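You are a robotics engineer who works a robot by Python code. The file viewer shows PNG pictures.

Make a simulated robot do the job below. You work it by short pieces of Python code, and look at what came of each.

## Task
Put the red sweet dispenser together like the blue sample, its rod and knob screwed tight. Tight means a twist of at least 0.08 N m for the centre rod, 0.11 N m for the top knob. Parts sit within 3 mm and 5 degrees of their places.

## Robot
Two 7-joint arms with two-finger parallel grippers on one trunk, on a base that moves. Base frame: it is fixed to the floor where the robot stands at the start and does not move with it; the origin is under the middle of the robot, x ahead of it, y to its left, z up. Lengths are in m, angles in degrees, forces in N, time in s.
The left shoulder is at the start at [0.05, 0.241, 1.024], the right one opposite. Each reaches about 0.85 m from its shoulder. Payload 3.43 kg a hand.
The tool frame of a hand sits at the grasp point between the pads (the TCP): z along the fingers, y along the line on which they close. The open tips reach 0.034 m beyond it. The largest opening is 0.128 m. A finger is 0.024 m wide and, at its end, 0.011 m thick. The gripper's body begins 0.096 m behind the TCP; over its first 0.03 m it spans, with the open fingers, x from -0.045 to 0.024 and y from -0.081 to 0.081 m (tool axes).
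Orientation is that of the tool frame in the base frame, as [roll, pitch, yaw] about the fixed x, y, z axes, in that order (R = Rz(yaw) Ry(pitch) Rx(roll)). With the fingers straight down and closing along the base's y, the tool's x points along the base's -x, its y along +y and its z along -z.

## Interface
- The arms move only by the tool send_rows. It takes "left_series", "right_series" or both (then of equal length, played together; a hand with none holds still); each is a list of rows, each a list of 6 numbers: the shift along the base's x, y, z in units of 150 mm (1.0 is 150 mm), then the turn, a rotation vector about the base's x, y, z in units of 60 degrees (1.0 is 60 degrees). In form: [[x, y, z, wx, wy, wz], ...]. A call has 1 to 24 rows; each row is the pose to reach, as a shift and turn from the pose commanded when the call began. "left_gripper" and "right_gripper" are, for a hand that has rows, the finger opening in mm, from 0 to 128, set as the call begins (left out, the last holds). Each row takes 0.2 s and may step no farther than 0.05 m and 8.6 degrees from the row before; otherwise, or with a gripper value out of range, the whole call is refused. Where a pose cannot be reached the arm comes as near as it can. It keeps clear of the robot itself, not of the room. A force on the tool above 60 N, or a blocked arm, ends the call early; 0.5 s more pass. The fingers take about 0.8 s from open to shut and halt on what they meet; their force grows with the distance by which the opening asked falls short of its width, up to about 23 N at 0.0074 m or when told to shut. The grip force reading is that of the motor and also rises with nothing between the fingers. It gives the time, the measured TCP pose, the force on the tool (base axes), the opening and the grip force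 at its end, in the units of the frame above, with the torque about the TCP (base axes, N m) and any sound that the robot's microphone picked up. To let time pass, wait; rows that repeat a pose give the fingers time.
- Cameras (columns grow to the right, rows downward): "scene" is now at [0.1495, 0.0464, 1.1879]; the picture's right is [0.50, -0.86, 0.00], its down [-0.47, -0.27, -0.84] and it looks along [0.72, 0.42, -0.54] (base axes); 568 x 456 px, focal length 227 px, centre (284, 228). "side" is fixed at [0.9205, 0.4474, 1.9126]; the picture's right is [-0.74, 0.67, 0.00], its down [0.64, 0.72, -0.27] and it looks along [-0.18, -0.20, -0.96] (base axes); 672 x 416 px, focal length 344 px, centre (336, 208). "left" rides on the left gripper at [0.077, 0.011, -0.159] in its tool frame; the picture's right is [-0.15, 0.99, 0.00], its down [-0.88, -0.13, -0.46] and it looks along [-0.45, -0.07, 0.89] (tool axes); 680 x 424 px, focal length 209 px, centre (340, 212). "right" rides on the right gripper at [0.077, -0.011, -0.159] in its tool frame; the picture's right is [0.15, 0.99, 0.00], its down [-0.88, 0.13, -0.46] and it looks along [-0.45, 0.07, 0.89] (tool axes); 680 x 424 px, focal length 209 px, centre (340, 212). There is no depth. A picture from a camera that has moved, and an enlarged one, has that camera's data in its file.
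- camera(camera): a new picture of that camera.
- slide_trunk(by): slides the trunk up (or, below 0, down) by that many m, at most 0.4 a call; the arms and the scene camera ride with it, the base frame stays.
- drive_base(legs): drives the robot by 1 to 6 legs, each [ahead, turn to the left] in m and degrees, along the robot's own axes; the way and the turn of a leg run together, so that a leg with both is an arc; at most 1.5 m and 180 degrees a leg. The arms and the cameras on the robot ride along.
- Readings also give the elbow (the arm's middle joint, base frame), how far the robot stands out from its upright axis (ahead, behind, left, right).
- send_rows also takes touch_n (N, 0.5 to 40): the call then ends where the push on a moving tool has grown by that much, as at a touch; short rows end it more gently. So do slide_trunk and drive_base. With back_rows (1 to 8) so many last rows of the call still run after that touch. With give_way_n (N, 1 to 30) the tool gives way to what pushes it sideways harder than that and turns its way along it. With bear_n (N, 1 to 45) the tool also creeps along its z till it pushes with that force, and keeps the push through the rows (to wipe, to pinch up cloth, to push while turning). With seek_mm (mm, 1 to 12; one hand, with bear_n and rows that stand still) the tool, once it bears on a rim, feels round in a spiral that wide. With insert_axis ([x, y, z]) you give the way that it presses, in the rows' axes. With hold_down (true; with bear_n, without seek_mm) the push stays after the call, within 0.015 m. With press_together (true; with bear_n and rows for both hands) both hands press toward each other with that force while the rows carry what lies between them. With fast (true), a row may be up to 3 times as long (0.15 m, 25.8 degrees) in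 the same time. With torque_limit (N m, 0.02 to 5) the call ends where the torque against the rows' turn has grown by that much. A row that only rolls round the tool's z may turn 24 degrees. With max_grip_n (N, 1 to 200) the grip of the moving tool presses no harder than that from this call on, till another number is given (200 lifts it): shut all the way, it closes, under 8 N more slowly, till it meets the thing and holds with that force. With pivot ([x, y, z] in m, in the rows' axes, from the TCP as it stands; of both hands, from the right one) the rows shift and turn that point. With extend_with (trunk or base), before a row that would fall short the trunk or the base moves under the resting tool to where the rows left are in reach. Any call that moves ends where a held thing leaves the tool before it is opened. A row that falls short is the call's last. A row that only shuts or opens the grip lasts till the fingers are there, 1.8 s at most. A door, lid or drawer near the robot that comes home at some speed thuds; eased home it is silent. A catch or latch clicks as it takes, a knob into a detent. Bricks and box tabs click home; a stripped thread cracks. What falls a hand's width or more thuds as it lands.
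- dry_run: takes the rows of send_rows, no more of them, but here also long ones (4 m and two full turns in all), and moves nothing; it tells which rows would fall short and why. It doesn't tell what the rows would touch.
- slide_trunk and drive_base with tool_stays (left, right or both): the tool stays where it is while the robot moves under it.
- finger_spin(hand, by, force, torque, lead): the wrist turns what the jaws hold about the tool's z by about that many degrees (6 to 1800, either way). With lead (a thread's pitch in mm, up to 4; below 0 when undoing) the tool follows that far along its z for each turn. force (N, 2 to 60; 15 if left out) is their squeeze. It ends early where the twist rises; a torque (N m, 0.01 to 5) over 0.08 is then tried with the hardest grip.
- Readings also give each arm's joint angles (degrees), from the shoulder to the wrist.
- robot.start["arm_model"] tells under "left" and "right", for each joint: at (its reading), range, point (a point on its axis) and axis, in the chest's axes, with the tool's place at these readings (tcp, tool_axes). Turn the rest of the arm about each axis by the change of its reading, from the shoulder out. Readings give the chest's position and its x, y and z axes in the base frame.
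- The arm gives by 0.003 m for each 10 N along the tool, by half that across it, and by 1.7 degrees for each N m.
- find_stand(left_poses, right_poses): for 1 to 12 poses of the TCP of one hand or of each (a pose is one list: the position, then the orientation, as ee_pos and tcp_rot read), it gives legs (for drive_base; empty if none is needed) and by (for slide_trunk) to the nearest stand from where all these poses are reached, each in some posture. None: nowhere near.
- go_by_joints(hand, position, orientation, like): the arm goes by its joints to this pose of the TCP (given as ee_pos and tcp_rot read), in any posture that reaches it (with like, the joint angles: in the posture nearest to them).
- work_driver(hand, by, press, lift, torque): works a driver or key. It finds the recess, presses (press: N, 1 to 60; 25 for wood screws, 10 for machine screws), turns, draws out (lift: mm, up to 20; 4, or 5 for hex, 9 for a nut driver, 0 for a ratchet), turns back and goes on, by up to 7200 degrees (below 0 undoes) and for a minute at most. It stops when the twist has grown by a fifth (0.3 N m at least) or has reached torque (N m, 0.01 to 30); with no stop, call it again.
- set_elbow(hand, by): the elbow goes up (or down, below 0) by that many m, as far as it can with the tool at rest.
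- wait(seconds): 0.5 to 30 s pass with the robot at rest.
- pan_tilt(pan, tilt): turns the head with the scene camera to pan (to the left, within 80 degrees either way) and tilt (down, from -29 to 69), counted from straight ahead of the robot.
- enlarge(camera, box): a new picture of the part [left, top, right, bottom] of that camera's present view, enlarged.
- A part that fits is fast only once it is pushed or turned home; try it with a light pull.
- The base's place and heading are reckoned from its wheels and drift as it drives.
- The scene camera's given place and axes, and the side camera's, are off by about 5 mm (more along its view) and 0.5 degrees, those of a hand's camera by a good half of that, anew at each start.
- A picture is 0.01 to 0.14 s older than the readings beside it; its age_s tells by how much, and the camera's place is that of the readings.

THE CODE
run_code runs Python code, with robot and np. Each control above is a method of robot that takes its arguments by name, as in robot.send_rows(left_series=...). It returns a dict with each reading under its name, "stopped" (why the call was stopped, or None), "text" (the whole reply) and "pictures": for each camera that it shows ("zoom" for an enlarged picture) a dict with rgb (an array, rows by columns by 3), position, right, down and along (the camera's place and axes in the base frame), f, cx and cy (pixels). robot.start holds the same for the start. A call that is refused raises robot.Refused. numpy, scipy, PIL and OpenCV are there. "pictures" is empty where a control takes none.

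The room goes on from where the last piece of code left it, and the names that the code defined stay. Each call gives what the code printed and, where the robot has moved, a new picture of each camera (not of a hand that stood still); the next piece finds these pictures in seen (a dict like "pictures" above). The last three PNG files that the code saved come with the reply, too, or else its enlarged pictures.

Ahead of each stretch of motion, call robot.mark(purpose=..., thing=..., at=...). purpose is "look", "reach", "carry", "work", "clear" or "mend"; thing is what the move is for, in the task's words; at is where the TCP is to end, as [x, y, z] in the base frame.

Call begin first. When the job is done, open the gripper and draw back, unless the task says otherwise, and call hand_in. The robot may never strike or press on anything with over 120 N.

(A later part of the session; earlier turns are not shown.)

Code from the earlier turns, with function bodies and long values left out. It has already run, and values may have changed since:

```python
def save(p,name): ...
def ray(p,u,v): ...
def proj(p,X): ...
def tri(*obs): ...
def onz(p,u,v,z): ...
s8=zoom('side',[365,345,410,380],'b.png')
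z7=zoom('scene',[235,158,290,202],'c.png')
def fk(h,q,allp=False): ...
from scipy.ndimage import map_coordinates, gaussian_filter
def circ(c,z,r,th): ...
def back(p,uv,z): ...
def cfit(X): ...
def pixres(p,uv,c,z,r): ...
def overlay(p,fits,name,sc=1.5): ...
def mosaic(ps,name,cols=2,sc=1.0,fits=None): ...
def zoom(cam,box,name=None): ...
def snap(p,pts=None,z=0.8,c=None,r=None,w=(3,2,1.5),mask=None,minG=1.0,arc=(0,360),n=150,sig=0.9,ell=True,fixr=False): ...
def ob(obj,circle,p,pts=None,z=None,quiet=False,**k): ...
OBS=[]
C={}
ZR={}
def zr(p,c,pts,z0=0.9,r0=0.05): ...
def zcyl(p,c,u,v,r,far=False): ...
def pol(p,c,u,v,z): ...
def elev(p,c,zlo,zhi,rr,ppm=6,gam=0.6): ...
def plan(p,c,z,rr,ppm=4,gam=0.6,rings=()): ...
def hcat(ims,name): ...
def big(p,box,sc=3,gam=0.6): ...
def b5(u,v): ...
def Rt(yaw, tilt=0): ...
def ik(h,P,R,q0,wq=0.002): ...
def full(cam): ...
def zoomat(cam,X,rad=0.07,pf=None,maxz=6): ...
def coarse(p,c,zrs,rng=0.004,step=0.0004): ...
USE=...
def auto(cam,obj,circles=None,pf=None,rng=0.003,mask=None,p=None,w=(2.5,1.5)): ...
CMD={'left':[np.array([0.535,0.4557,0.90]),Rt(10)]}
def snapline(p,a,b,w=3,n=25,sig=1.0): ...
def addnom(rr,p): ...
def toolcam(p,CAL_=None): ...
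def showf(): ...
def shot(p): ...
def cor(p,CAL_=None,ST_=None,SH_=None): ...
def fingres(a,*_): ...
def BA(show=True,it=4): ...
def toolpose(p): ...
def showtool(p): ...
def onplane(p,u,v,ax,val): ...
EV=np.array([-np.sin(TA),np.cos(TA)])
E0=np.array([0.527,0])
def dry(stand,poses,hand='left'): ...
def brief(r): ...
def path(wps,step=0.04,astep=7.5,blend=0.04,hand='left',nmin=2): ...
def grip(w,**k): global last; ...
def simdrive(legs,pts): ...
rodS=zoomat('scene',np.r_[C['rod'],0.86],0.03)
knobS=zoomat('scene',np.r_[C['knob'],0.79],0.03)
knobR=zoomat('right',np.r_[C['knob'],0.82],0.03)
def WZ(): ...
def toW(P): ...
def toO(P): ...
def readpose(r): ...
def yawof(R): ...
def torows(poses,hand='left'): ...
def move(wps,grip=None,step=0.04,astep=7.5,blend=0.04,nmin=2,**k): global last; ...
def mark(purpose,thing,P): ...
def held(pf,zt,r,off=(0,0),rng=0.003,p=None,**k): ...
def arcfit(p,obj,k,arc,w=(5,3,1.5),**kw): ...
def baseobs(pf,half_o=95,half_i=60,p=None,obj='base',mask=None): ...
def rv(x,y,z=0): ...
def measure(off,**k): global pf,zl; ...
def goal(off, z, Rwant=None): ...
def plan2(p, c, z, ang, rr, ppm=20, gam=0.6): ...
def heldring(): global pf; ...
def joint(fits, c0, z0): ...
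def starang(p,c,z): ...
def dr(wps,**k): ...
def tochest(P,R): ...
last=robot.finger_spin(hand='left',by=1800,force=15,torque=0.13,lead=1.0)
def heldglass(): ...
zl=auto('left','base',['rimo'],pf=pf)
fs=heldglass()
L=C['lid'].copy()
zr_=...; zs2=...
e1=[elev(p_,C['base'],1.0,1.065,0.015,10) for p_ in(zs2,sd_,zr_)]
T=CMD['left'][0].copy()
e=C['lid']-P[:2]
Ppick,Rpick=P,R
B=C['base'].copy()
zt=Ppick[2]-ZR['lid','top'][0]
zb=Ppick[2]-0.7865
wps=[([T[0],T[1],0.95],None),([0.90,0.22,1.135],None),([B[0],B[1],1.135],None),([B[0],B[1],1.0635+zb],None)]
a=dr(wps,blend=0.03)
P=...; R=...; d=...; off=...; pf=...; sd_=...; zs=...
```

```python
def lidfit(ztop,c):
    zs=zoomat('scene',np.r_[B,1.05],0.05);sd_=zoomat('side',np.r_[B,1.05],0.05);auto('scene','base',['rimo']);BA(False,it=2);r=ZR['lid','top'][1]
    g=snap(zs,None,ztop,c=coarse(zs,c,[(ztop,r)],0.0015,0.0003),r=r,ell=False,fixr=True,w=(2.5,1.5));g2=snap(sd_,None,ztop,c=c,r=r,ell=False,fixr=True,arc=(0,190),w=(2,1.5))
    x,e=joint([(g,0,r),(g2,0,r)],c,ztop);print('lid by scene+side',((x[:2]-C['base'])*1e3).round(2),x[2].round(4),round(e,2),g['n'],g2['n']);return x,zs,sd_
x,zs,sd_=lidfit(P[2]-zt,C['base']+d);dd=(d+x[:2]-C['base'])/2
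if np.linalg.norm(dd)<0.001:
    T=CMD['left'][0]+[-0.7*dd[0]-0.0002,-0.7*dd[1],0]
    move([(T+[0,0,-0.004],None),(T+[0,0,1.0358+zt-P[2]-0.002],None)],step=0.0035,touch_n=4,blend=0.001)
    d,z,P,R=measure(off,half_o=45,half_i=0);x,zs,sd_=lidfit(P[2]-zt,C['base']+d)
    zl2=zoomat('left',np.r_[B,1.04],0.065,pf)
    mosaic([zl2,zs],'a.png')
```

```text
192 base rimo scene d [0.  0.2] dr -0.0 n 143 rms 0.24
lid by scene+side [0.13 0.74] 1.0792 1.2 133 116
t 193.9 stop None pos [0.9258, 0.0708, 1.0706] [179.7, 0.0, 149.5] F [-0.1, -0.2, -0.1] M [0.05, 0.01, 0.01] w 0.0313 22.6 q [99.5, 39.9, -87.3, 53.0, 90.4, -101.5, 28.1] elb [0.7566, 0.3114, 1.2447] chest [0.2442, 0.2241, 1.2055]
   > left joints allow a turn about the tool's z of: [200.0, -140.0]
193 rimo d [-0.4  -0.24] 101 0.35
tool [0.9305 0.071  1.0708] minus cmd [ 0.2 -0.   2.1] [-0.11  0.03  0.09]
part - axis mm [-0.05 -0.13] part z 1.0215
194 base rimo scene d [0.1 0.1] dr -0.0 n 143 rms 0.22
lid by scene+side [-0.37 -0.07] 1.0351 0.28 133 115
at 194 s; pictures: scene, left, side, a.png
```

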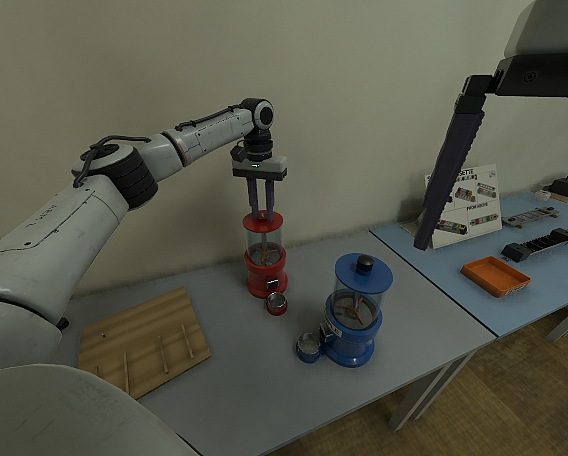

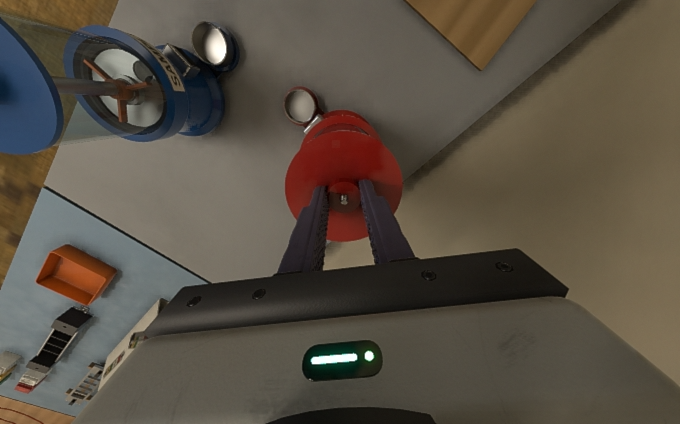

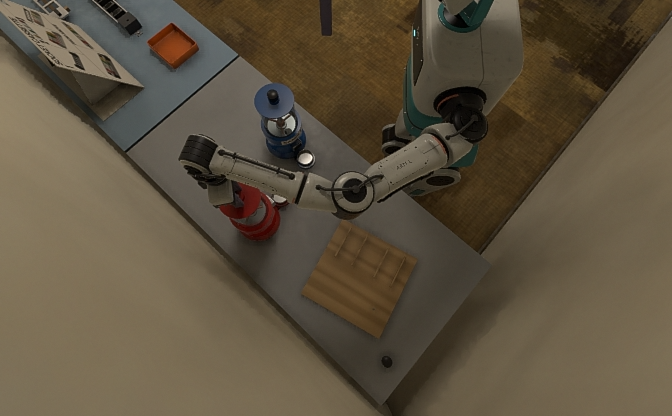

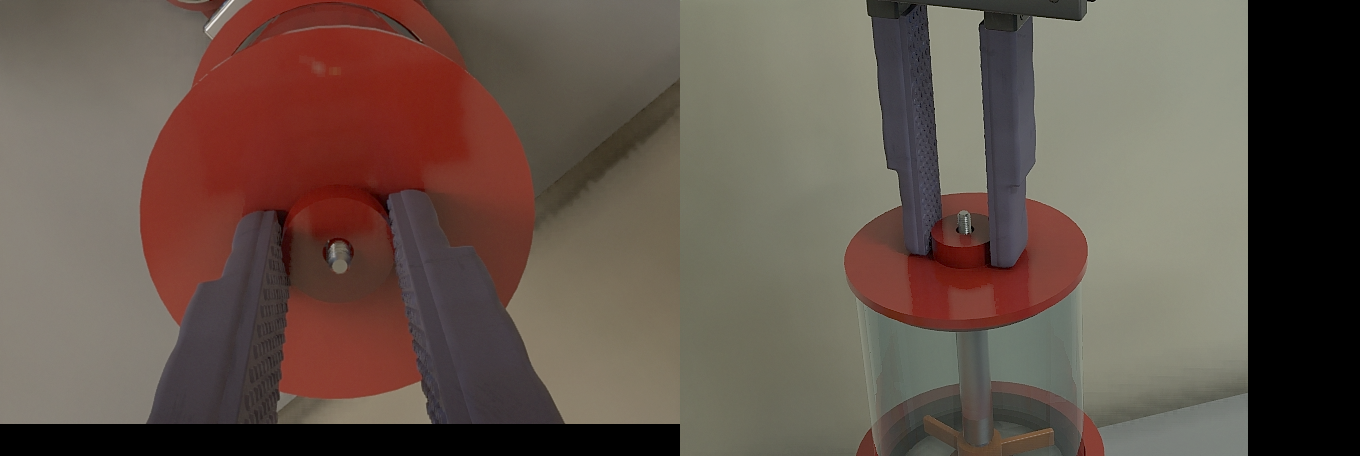

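```python
kn=tri((cor(z7),173,242),(cor(s8),334,205),(cor(knobS),152,121),(cor(knobR),333,184));print(kn);C['knob']=kn[0][:2];K=C['knob'].copy()
vs=[(343,138),(374,152),(394,180),(397,216),(385,251),(357,270),(324,272),(294,257),(274,228)]
an=np.array([pol(s8,K,*v,0.798)[1] for v in vs]);va=np.degrees(np.angle(np.exp(1j*np.radians(an)*12).mean()))/12;print('vertex angle',va,an)
yk=va+15-(30 if va>0 else 0);print('yaw',yk)
T=CMD['left'][0].copy()
mark('clear','red lid',[T[0],T[1],1.11])
grip(48)
move([([T[0],T[1],1.108],None)],step=0.025)
wps=[([0.92,0.17,1.115],Rt(-25)),([0.90,0.45,0.97],Rt(yk)),([K[0],K[1],0.89],None),([K[0],K[1],0.842],None)]
a=dr(wps+[([K[0],K[1],0.818],None)]);print(a)
if 'every' in a[1]:
    mark('reach','top knob',[K[0],K[1],0.819])
    move(wps)
    pf=full('left');P,R=showtool(pf);zl=zoomat('left',np.r_[K,0.795],0.03,pf);f=held(pf,P[2]-kn[0][2],0.0156,p=zl,rng=0.003,arc=(yk-100,yk+100))
    zs=zoomat('scene',np.r_[B,1.03],0.05);mosaic([zl,zs],'a.png',fits=[f])
```

```text
(array([0.903 , 0.6924, 0.8137]), [0.0261, 0.0231, 0.0749, 0.0271])
vertex angle -14.650849101085806 [ -94.8 -106.3 -113.   -89.1  -13.   -11.6  -20.4  -31.5  -43.8]
yaw 0.3491508989141945
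t 194.7 stop None pos [0.9252, 0.0719, 1.0685] [179.7, 0.0, 149.5] F [-0.8, 0.6, 0.3] M [-0.03, -0.02, -0.01] w 0.0482 0.8 q [99.4, 39.9, -87.3, 53.0, 90.3, -101.4, 28.1] elb [0.7521, 0.3127, 1.2451] chest [0.2441, 0.2242, 1.2055]
   > left_mean force: [-0.22, 0.01, 0.6]
   > right_mean force: [0.08, -0.07, 0.18]
   > left joints allow a turn about the tool's z of: [200.0, -140.0]
t 195.5 stop None pos [0.9249, 0.072, 1.1087] [179.8, 0.0, 149.5] F [-0.7, -0.2, 0.1] M [0.0, 0.01, 0.02] w 0.0482 0.0 q [102.9, 37.9, -86.1, 49.5, 89.9, -105.7, 26.7] elb [0.7499, 0.304, 1.2628] chest [0.244, 0.2241, 1.2055]
   > left joints allow a turn about the tool's z of: [190.0, -140.0]
(21, 'every row is in reach')
t 199.8 stop None pos [0.9039, 0.6925, 0.8415] [-179.9, 0.0, 179.9] F [-0.1, -1.2, -0.4] M [0.0, 0.01, 0.01] w 0.0482 0.0 q [98.3, 101.8, -127.9, 45.7, 110.6, -68.0, -14.4] elb [0.6353, 0.608, 1.1861] chest [0.2444, 0.2235, 1.204]
   > left joints allow a turn about the tool's z of: [160.0, -190.0]
tool [0.9021 0.6927 0.8418] minus cmd [-0.9  0.3 -0.2] [-0.11  0.05  0.15]
held at given depth [-2.67 -1.87 28.06] by size [-4.42 -2.07 32.16] r 0.01526 n 19 rms 0.5
at 200 s; pictures: scene, left, side, a.png
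```

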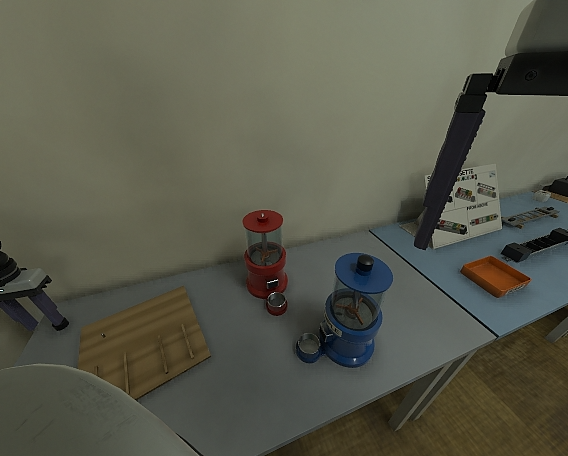

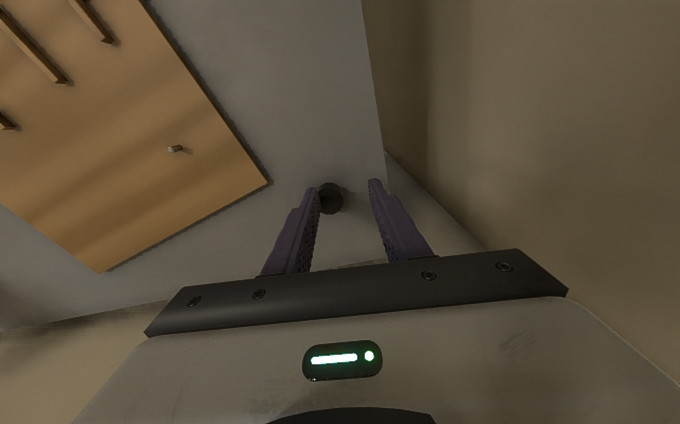

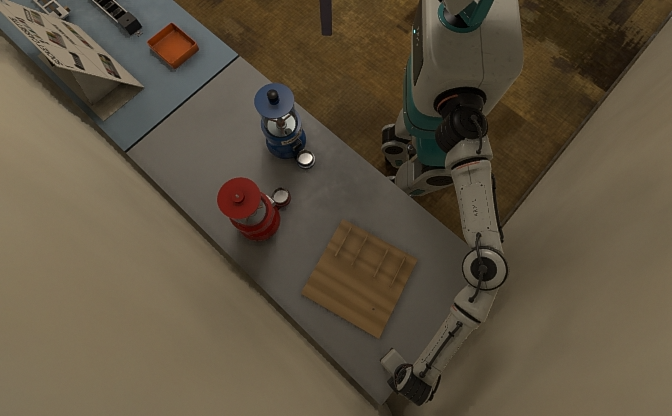

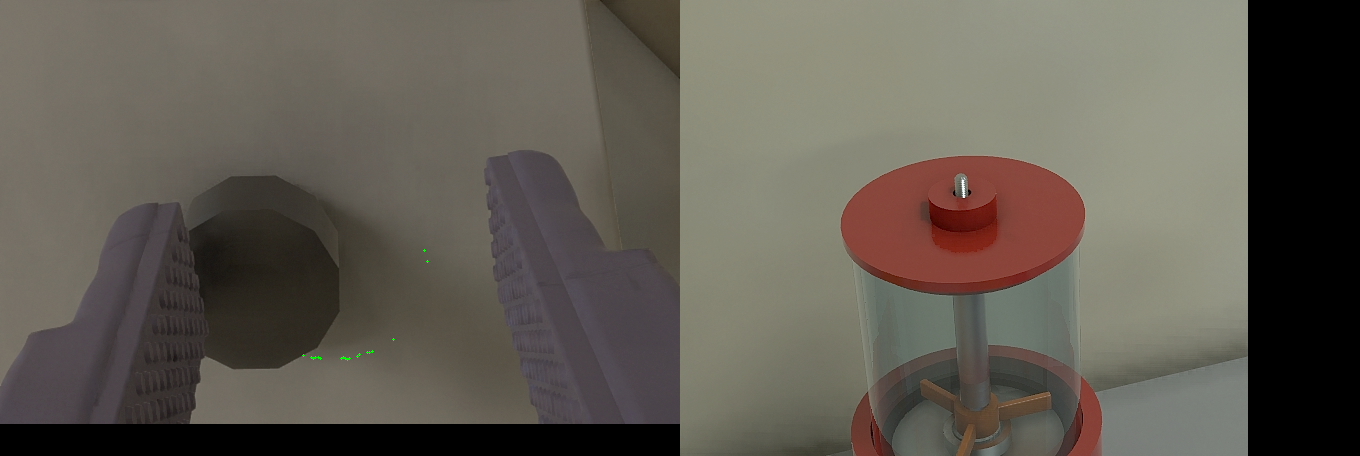

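```python
kn=tri((cor(z7),173,242),(cor(s8),334,205),(cor(rodS),152,121),(cor(knobR),333,184));print(kn);zk=kn[0][2]
vs=[(235,209),(282,209),(320,233),(339,270),(339,312),(316,349),(278,368),(234,368)]
X=back(cor(zl),vs,zk);c,rk=cfit(X);an=np.degrees(np.arctan2(X[:,1]-c[1],X[:,0]-c[0]));va=np.degrees(np.angle(np.exp(1j*np.radians(an)*12).mean()))/12
print(c,rk,an.round(1),va);print('bottom',zcyl(zl,c,277,176,rk),zcyl(zl,c,234,176,rk))
yk=va+15-(30 if va>0 else 0);print('yaw',yk)
sd_=zoom('side',[365,345,410,380]);print('wall gap',0.804-(P[:2]+[0,0.09]-E0)@EV)
```

```text
(array([0.9127, 0.6737, 0.7974]), [0.0012, 0.001, 0.0003, 0.0019])
[0.91278208 0.6756628 ] 0.01588981203785953 [-177.6  153.2  125.    96.9   66.9   35.9    7.1  -22.2] 5.670202353073009
bottom (np.float64(0.7802), 0.0159, np.float64(158.0)) (np.float64(0.7801), 0.0159, np.float64(-173.2))
yaw -9.329797646926991
wall gap 0.06323084697027637
at 200 s; pictures: 454_zoom.png
```

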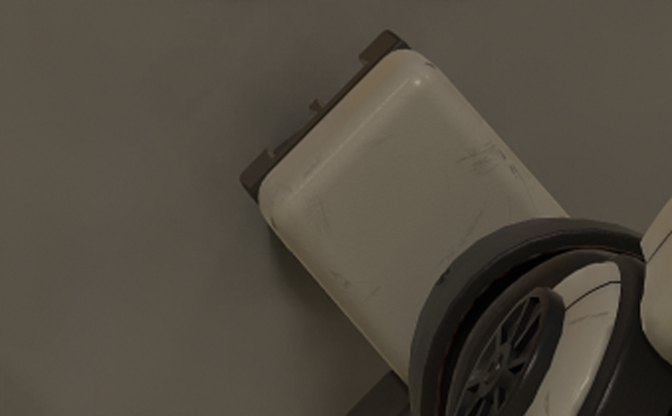

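```python
K=c.copy();e=c-P[:2];T=CMD['left'][0]+[e[0]-0.0003,e[1],0]
mark('reach','top knob',[K[0],K[1],0.819])
move([([T[0],T[1],0.842],Rt(yk)),([T[0],T[1],0.819],None)],step=0.015,blend=0.004)
def knobfit(pf,zt,off=(0,0),ang=None):
    P,R=toolpose(pf);X=P+R.apply([off[0],off[1],zt]);p=zoomat('left',X,0.026,pf);q=cor(p);a0=yawof(R)[2]
    im=gaussian_filter(p['rgb'].astype(float).mean(2),1.2);gy,gx=np.gradient(im)
    def pts(x):
        th=np.radians(a0+15+x[2]+30*np.arange(13));V=proj(q,circ(X[:2]+x[:2]*1e-3,X[2],0.0159,th));t=np.linspace(.15,.85,8)[None,:,None]
        U=V[:-1,None]*(1-t)+V[1:,None]*t;D=V[1:]-V[:-1];D/=np.linalg.norm(D,axis=1)[:,None];return U.reshape(-1,2),np.repeat(D,8,0)
    def sc(x):
        U,D=pts(np.array(x));co=[U[:,1]-.5,U[:,0]-.5];return -np.sqrt(abs(map_coordinates(gx,co,order=1)*D[:,1]-map_coordinates(gy,co,order=1)*D[:,0])).sum()
    g=np.arange(-2.5,2.51,0.25);best=min(((sc([a,b,t]),a,b,t) for a in g for b in g for t in(ang or(-3,0,3))))
    from scipy.optimize import minimize
    x=minimize(sc,best[1:],method='Nelder-Mead',options=dict(initial_simplex=np.array(best[1:])+np.r_[np.zeros((1,3)),np.diag([.15,.15,1])])).x
    c=X[:2]+x[:2]*1e-3;tl=R.inv().apply(np.r_[c,X[2]]-P);print('knob in tool mm',(tl*1e3).round(2),'angle',round(x[2],1),'score',round(-sc(x),1));return dict(p=p,uv=pts(x)[0],c=c,tool=tl)
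pf=full('left');P,R=showtool(pf);zt=P[2]-zk;f=knobfit(pf,zt);Ppick,Rpick=P,R
if abs(f['tool'][0])<0.0007 and abs(f['tool'][1])<0.002:
    grip(0,max_grip_n=200);pf=full('left');f2=knobfit(pf,zt);mosaic([f['p'],f2['p']],'a.png',fits=[f,f2])
else:mosaic([f['p']],'a.png',fits=[f])
```

```text
t 200.9 stop None pos [0.914, 0.6769, 0.8187] [-180.0, -0.1, 170.1] F [1.0, 0.5, -0.3] M [-0.02, 0.01, 0.01] w 0.0482 0.1 q [100.2, 96.1, -141.7, 42.9, 122.4, -62.3, -25.5] elb [0.6608, 0.5907, 1.1855] chest [0.2442, 0.2235, 1.2039]
   > left joints allow a turn about the tool's z of: [150.0, -200.0]
tool [0.9136 0.6754 0.8201] minus cmd [ 0.2 -0.   1.1] [-0.01  0.11  0.  ]
knob in tool mm [-1.27 -1.38 22.65] angle 2.6 score 175.9
at 201 s; pictures: scene, left, side, a.png
```

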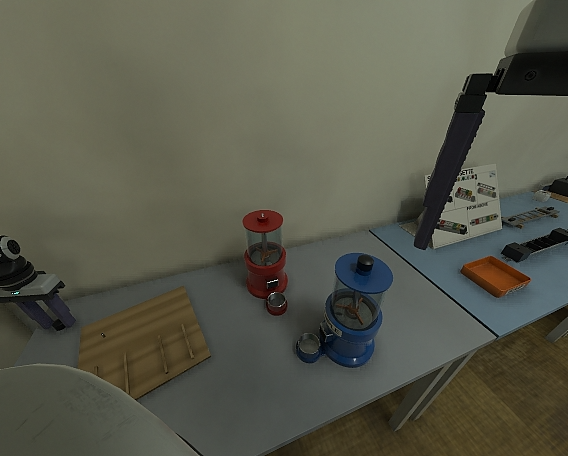

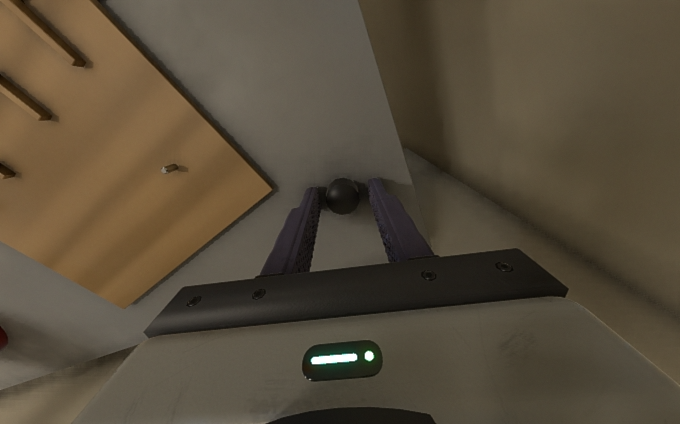

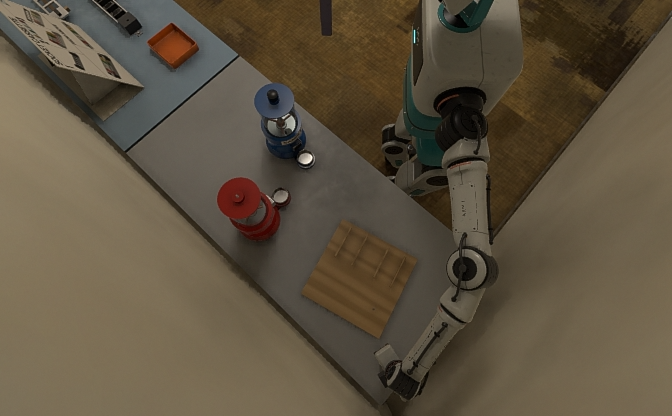

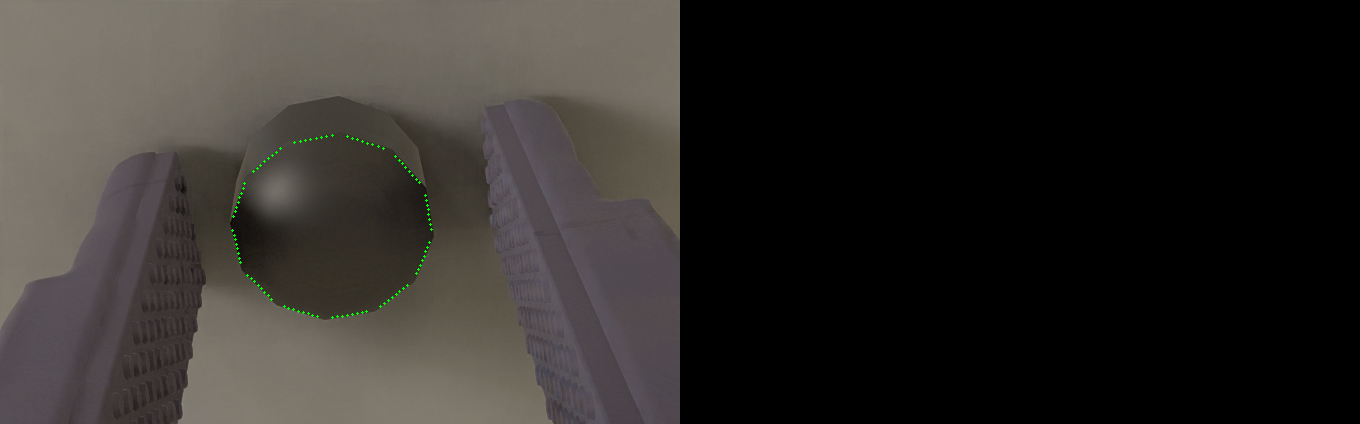

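```python
sh=R.apply([-0.001,-0.001,0]);T=CMD['left'][0]+[sh[0],sh[1],0]
move([(T,Rt(yk+2.6))],nmin=1)
grip(0,max_grip_n=200)
pf=full('left');P,R=showtool(pf);zt=(P[2]+last['left_ee_pos'][2]+0.819)/3-zk;f2=knobfit(pf,zt);zb=zt+0.0177
B=C['base'].copy();Rw=Rt(0);Tg=np.r_[B,0]-Rw.apply([f2['tool'][0],f2['tool'][1],0])
C['rlid']=B-[0.0004,0];ZR['rlid','top']=np.array([1.0351,0.058]);ZR['rlid','hub']=np.array([1.0471,0.016]);USE['rlid']=['top']
auto('scene','rlid',rng=0.0015);auto('scene','base',['rimo']);auto('side','rlid',['top','hub'],rng=0.0015);BA(['rlid','blue','base'])
wps=[([T[0],T[1],0.89],None),([0.90,0.45,1.0],None),([0.92,0.18,1.122],Rw),(Tg+[0,0,1.122],None),(Tg+[0,0,1.062+zb],None)]
a=dr(wps,blend=0.03);print(a)
if 'every' in a[1] and 0.027<last['left_grip_width']<0.033:
    mark('carry','top knob onto the rod',Tg+[0,0,1.051+zb])
    move(wps,blend=0.03)
    pf=full('left');zl=auto('left','rlid',pf=pf);BA(False);P,R=showtool(pf);f=knobfit(pf,zt);off=np.r_[f['tool'][:2],zb]
    X=P+R.apply(off);d=X[:2]-C['base'];z=X[2];print('knob - axis',d*1e3,z)
    zs=zoomat('scene',np.r_[B,1.06],0.05);sd_=zoomat('side',np.r_[B,1.06],0.05);zr_=zoomat('right',np.r_[B,1.06],0.05)
    mosaic([zl,f['p']],'a.png',fits=OBS+[f]);hcat([elev(p_,C['base'],1.03,1.095,0.025,8) for p_ in(zs,sd_,zr_)],'b.png')
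```

```text
t 201.3 stop None pos [0.9153, 0.6749, 0.8181] [-179.9, 0.0, 172.6] F [0.4, 0.0, 0.9] M [0.0, -0.02, -0.01] w 0.0482 0.1 q [93.9, 95.1, -138.3, 42.9, 125.6, -61.3, -23.5] elb [0.6617, 0.5836, 1.1883] chest [0.2443, 0.223, 1.2042]
   > left joints allow a turn about the tool's z of: [150.0, -190.0]
t 202.5 stop None pos [0.9155, 0.6746, 0.8181] [-179.8, 0.0, 172.6] F [-0.9, -0.1, 0.9] M [-0.02, 0.0, 0.03] w 0.031 23.0 q [94.0, 95.1, -138.4, 42.9, 125.6, -61.3, -23.5] elb [0.6617, 0.5836, 1.1883] chest [0.2443, 0.2231, 1.2042]
   > left_mean force: [-0.23, 0.17, -0.12]
   > right_mean force: [0.11, 0.14, 0.15]
   > left joints allow a turn about the tool's z of: [150.0, -190.0]
tool [0.914  0.6738 0.8197] minus cmd [-0.2 -0.5  0.7] [-0.17  0.01  0.04]
knob in tool mm [ 0.65  0.02 21.52] angle 0.1 score 172.6
195 rlid top scene d [ 0. -0.] dr -0.2 n 150 rms 0.21
196 base rimo scene d [0.1 0. ] dr 0.0 n 144 rms 0.22
197 rlid top side d [0.1 0. ] dr -0.1 n 141 rms 0.25
198 rlid hub side d [ 0.2 -0. ] dr 0.0 n 150 rms 0.22
left [-3.9  0.2  2. ] [0.27 0.06 0.04] sd [0.1 0.4 0.6]
stand 1 [ 1.  -4.7] -0.76
stand 2 [  6.5 -11.1] 0.61
base [0.9307 0.0712] [0.3 0.3] {'rimi': (0.9081, 0.0558), 'rimo': (0.908, 0.0659)}
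blue [ 0.6746 -0.0972] [0.4 0.3] {'lid': (1.0358, 0.0579)}
rlid [0.9304 0.0711] [0.4 0.4] {'hub': (1.0471, 0.016), 'top': (1.0349, 0.0579)}
bad [(180, 'base', 'rimo', 'left', 0.7)]
(21, 'every row is in reach')
t 207.2 stop None pos [0.9256, 0.0716, 1.1024] [-180.0, 0.0, 179.4] F [-0.4, -0.5, -0.7] M [-0.01, -0.01, -0.04] w 0.031 23.2 q [100.0, 38.0, -80.6, 49.6, 86.0, -106.9, 56.3] elb [0.7515, 0.3016, 1.2536] chest [0.2442, 0.2232, 1.2039]
   > left joints allow a turn about the tool's z of: [220.0, -110.0]
199 rlid top left d [0.  0.3] dr 0.2 n 102 rms 0.32
tool [0.9306 0.0711 1.1024] minus cmd [-0.7 -0.   1.2] [-0.13  0.04 -0.09]
knob in tool mm [ 0.73 -0.   21.52] angle 0.4 score 207.1
knob - axis [-0.82213069 -0.10393338] 1.0632003058235613
at 207 s; pictures: scene, left, side, a.png, b.png
```

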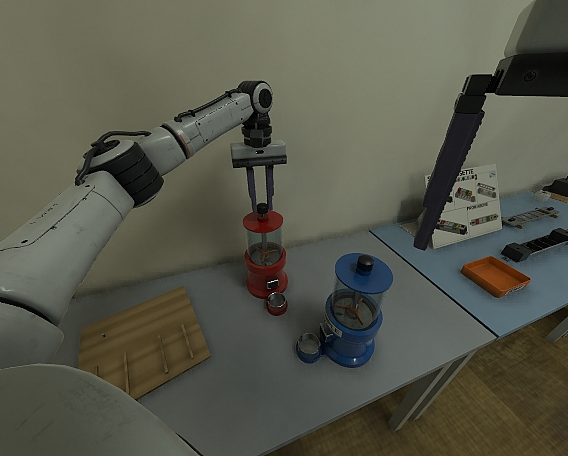

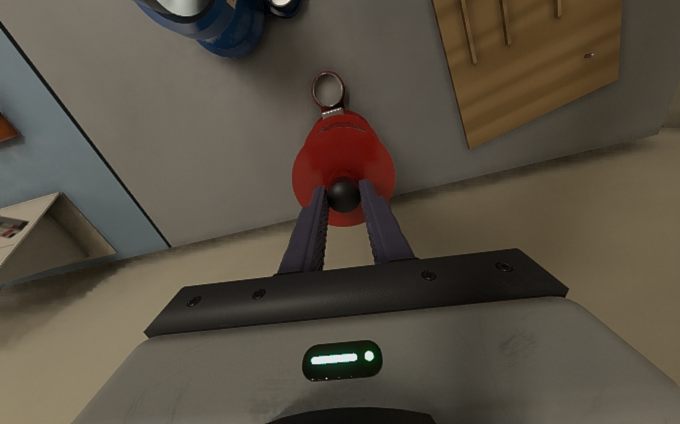

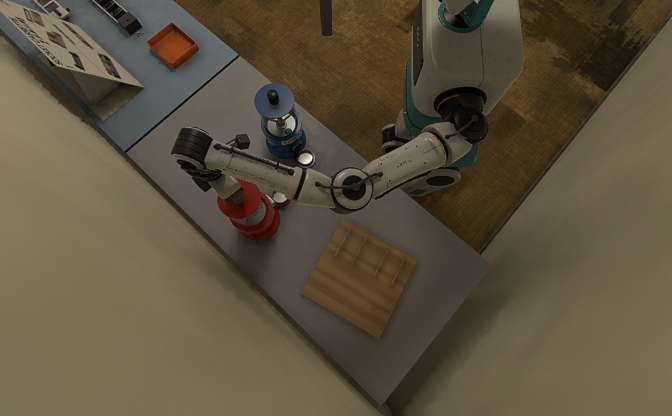

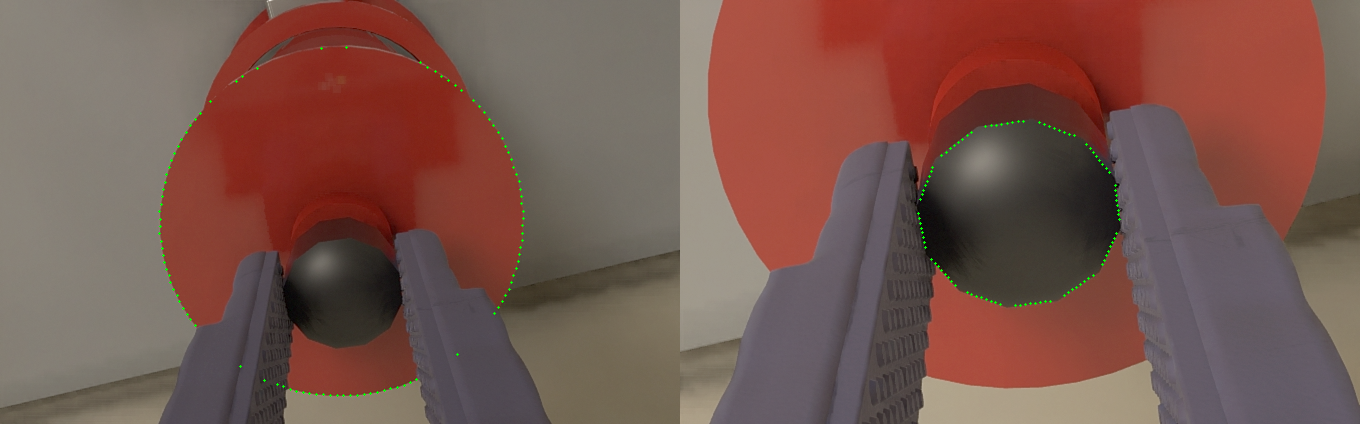

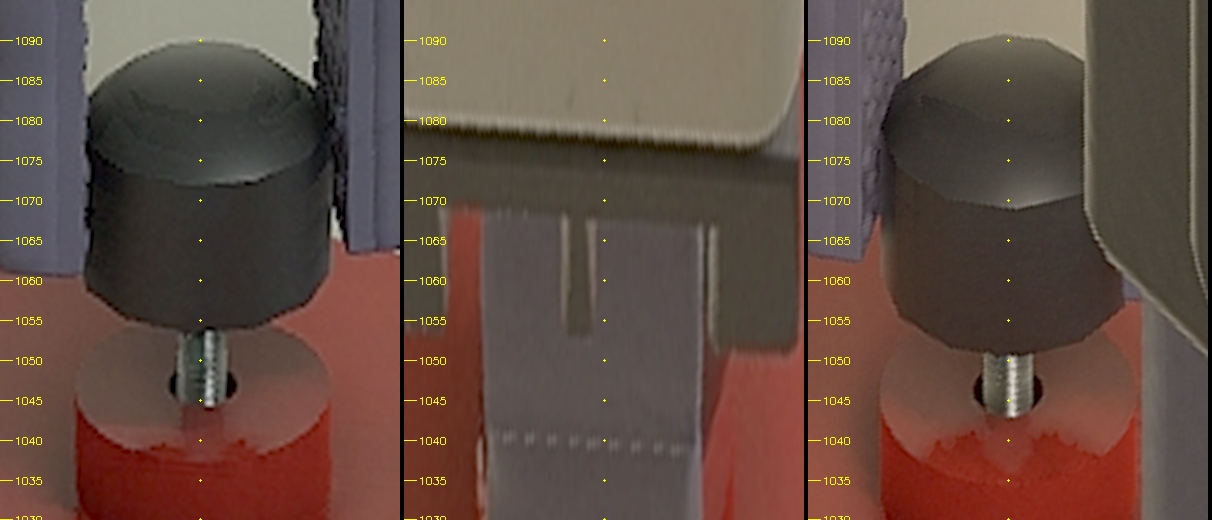

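```python
def measure2(off):
    global pf,zl
    pf=full('left');zl=auto('left','rlid',pf=pf);BA(False,it=3);P,R=showtool(pf);X=P+R.apply(off);d=X[:2]-C['base'];print('part - axis mm',(d*1e3).round(2),'z',round(X[2],4));return d,X[2],P,R
T=CMD['left'][0]+[0.0002,0.0002,0]
move([(T+[0,0,1.0582-z],None)],step=0.004)
d,z,P,R=measure2(off)
if np.linalg.norm(d)<0.001:
    T=CMD['left'][0]+[-0.5*d[0],-0.5*d[1],0]
    move([(T+[0,0,-0.001],None),(T+[0,0,1.047-z],None)],step=0.0015,touch_n=3,blend=0.0003)
    d,z,P,R=measure2(off);f=knobfit(pf,zt)
zs=zoomat('scene',np.r_[B,1.06],0.05);zr_=zoomat('right',np.r_[B,1.06],0.05)
hcat([elev(p_,C['base'],1.03,1.095,0.025,8) for p_ in(zs,zr_)],'b.png')
```

```text
t 207.9 stop None pos [0.9257, 0.0713, 1.0967] [-180.0, 0.0, 179.4] F [0.0, 0.2, -0.7] M [-0.03, -0.03, 0.0] w 0.031 22.9 q [99.3, 38.3, -80.5, 50.3, 86.0, -106.4, 56.5] elb [0.7557, 0.3036, 1.2503] chest [0.2443, 0.2231, 1.2039]
   > left joints allow a turn about the tool's z of: [220.0, -110.0]
200 rlid top left d [-0.6  0.6] dr -0.5 n 95 rms 0.36
tool [0.9309 0.0711 1.0962] minus cmd [-0.6 -0.3 -0.1] [-0.08  0.16 -0.06]
part - axis mm [-0.59 -0.17] z 1.0569
t 210.1 stop stopped in row 9 (left hand): the force on the tool changed by as much as was asked; the commanded pose now lies on the row's line, as far along as the tool got pos [0.927, 0.0716, 1.0894] [179.9, 0.0, 179.4] F [-0.2, -0.2, 0.6] M [0.0, 0.02, 0.01] w 0.031 22.5 q [98.6, 38.5, -80.4, 50.5, 85.7, -105.8, 56.5] elb [0.7532, 0.3024, 1.2458] chest [0.2442, 0.2231, 1.2038]
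   > left joints allow a turn about the tool's z of: [220.0, -110.0]
   > stopped in row 9 (left hand): the force on the tool changed by as much as was asked; the commanded pose now lies on the row's line, as far along as the tool got
201 rlid top left d [ 0.7 -0.8] dr 0.2 n 102 rms 0.32
tool [0.9317 0.0713 1.0901] minus cmd [-1.   1.   0.7] [-0.21  0.12 -0.15]
part - axis mm [0.19 0.03] z 1.0509
knob in tool mm [ 0.8  -0.01 21.52] angle 0.1 score 205.4
at 210 s; pictures: scene, left, side, b.png
```

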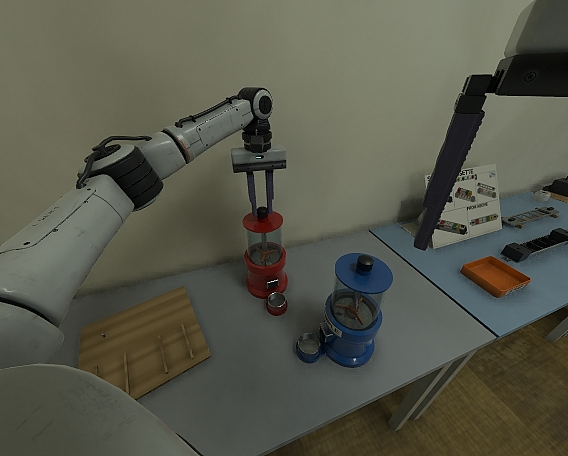

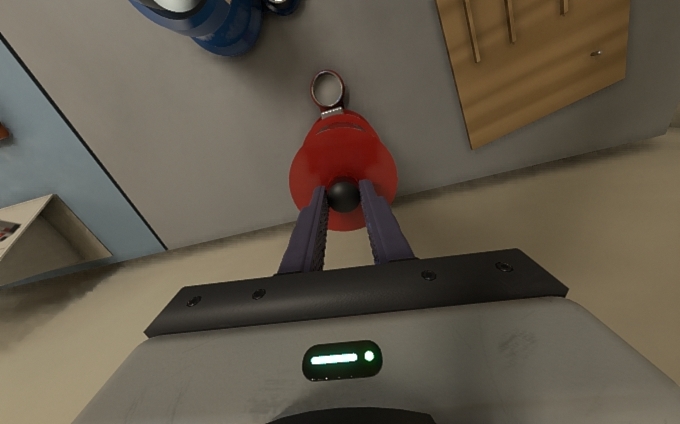

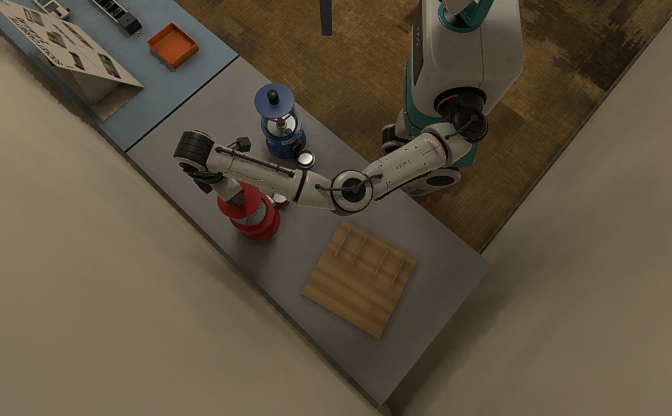

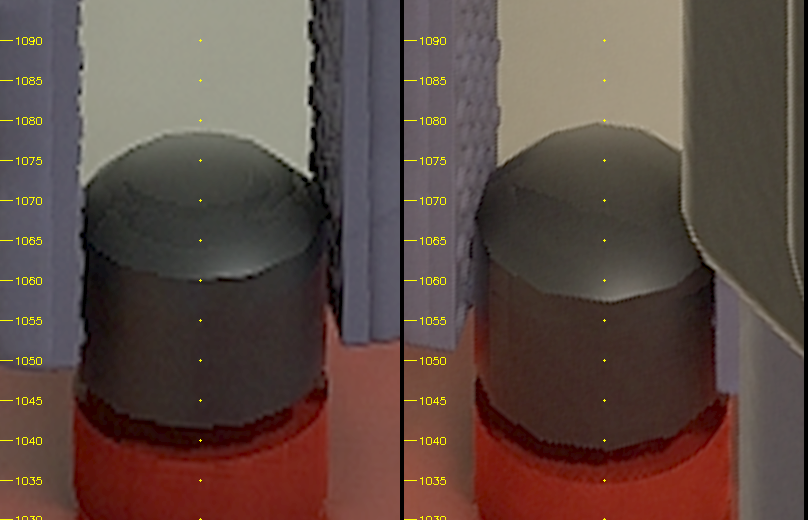

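```python
CMD['left']=[P.copy(),Rt(0)]
mark('work','screw the top knob tight',[B[0],B[1],P[2]-0.004])
move([(P+[-0.0007,0,0],None)],nmin=1)
last=robot.finger_spin(hand='left',by=1800,force=15,torque=0.17,lead=1.0);brief(last)
d,z,P,R=measure2(np.array([0,0,zb]))
zs=zoomat('scene',np.r_[B,1.04],0.05);zr_=zoomat('right',np.r_[B,1.06],0.05);zb_=auto('scene','base',['rimo'])
hcat([elev(p_,C['base'],1.03,1.095,0.025,8) for p_ in(zs,zr_)],'b.png');mosaic([zl,zb_],'a.png')
```

```text
t 210.4 stop None pos [0.9271, 0.0717, 1.0894] [179.9, 0.0, 179.4] F [0.0, 0.3, 0.4] M [-0.02, 0.01, 0.0] w 0.031 22.8 q [98.6, 38.5, -80.4, 50.5, 85.7, -105.8, 56.5] elb [0.7522, 0.3052, 1.2487] chest [0.2442, 0.2231, 1.2039]
   > left joints allow a turn about the tool's z of: [230.0, -110.0]
t 269.5 stop the twist at the wrist rose to the torque asked for pos [0.9257, 0.0721, 1.0858] [179.9, 0.0, 29.6] F [-0.8, 0.8, 0.4] M [-0.02, -0.05, 0.0] w 0.0479 0.1 q [86.9, 35.2, -53.3, 51.6, 64.7, -115.0, -95.3] elb [0.7536, 0.2869, 1.2042] chest [0.245, 0.223, 1.205]
   > left_mean force: [-0.02, 0.09, -0.05]
   > right_mean force: [0.05, 0.17, 0.2]
   > fingers rolled: 1434.0
   > strokes: 10
202 rlid top left d [-0.4  0.6] dr 0.1 n 113 rms 0.28
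tool [0.9307 0.0714 1.0862] minus cmd [-0.3  0.2 -3.9] [  -0.23    0.06 -149.91]
part - axis mm [-0.05  0.26] z 1.047
203 base rimo scene d [0.1 0. ] dr -0.0 n 144 rms 0.25
at 270 s; pictures: scene, left, side, b.png, a.png
```

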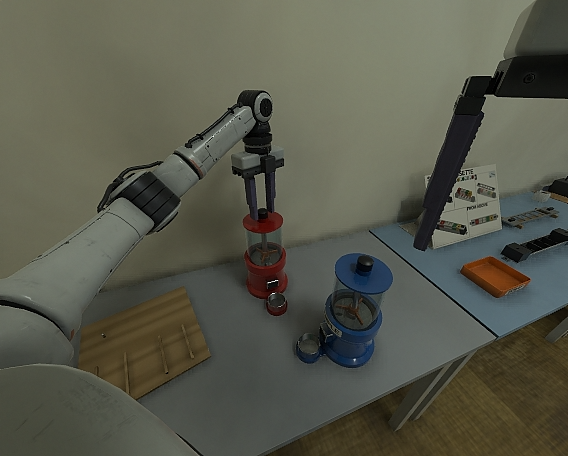

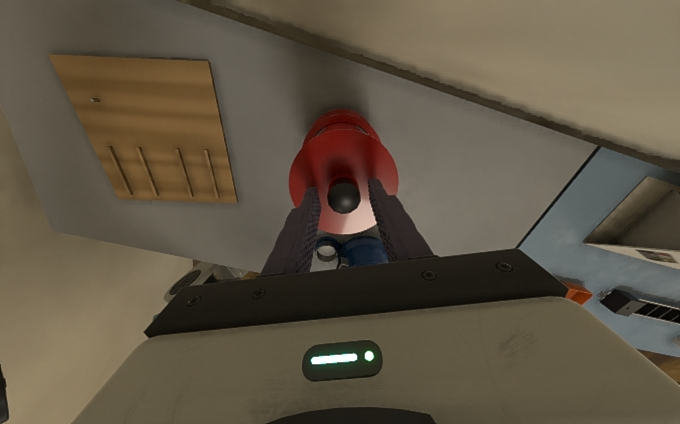

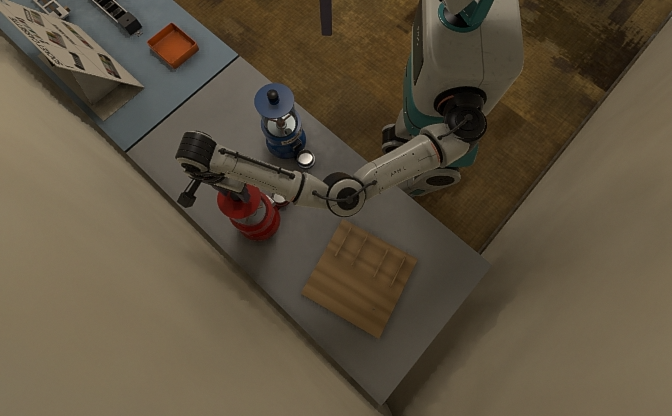

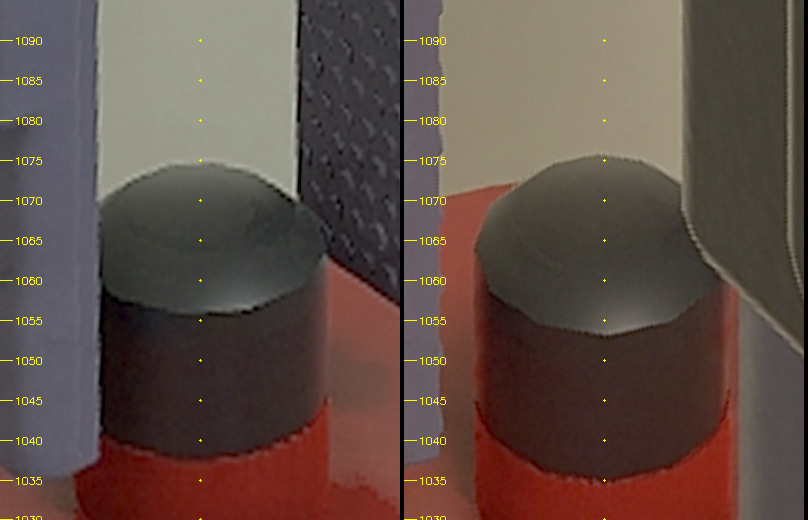

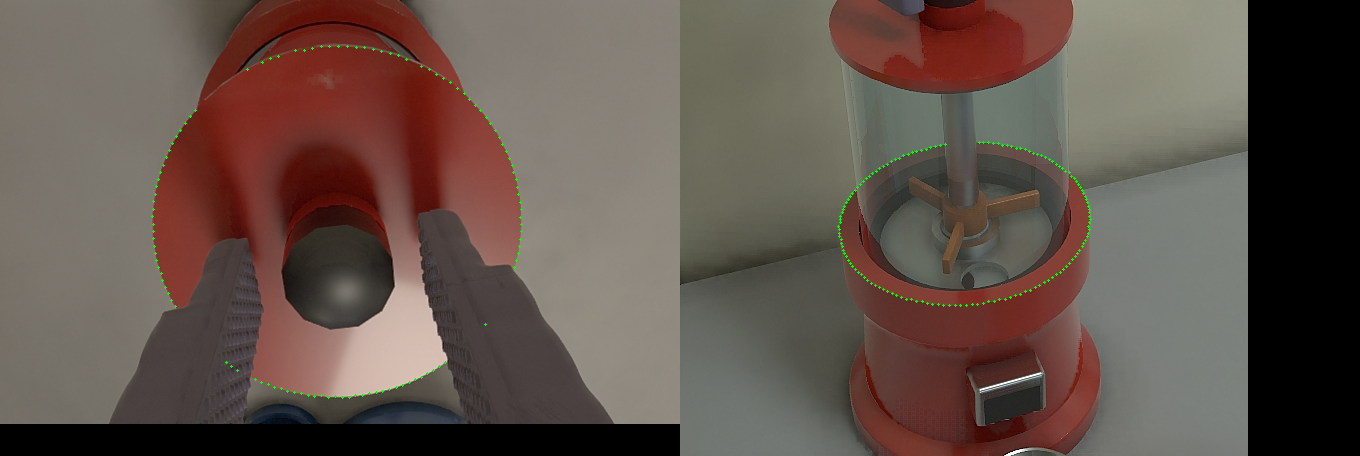

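```python
CMD['left']=[P.copy(),R]
wps=[(P+[0,0,0.055],None),([0.80,0.27,1.14],Rt(-100))]
a=dr(wps,step=0.03,blend=0.015);print(a)
if 'every' in a[1]:
    mark('clear','red sweet dispenser',[0.80,0.27,1.14])
    move(wps,grip=70,step=0.03,blend=0.015)
za=zoom('scene',[205,200,355,320]);zb2=zoom('scene',[275,248,425,368]);sa=zoom('side',[190,170,320,250]);sb=zoom('side',[215,78,365,172])
mosaic([za,zb2,sa,sb],'a.png')
zs=zoomat('scene',np.r_[B,0.91],0.07);zs_b=zoomat('scene',np.r_[C['blue'],0.91],0.07)
hcat([plan2(zs,C['base'],0.914,5.8,0.065,5),plan2(zs_b,C['blue'],0.914,-88.9,0.065,5)],'b.png')
zc=zoomat('scene',np.r_[C['holder'],0.81],0.04);sc_=zoomat('side',np.r_[C['holder'],0.81],0.04);r_=ZR['cup','rimi'][1]
x,e=joint([(snap(p_,None,0.8137,c=coarse(p_,C['holder'],[(0.8137,r_)],0.002,0.0003),r=r_,ell=False,fixr=True,w=(2,1.5)),0,r_) for p_ in(zc,sc_)],C['holder'],0.8137);print('cup - holder',(x[:2]-C['holder'])*1e3,x[2],e)
auto('side','blue');auto('side','rlid');auto('scene','rlid')
```

```text
(12, 'every row is in reach')
t 272.3 stop None pos [0.797, 0.2704, 1.1411] [179.8, 0.3, 79.3] F [0.3, -1.5, 0.2] M [0.0, -0.03, 0.0] w 0.0697 0.1 q [123.6, 80.2, -94.5, 107.0, 104.5, -115.0, -25.6] elb [0.7071, 0.5269, 1.2428] chest [0.2429, 0.2239, 1.2038]
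   > left joints allow a turn about the tool's z of: [140.0, -190.0]
cup - holder [-0.00721113  0.09249601] 0.8136603663712625 0.352711664163346
204 blue lid side d [-0.1  0. ] dr 0.0 n 144 rms 0.23
205 rlid top side d [-0.  -0.1] dr 0.0 n 140 rms 0.28
206 rlid top scene d [ 0.1 -0.2] dr -0.0 n 139 rms 0.23
at 272 s; pictures: scene, left, side, a.png, b.png
```

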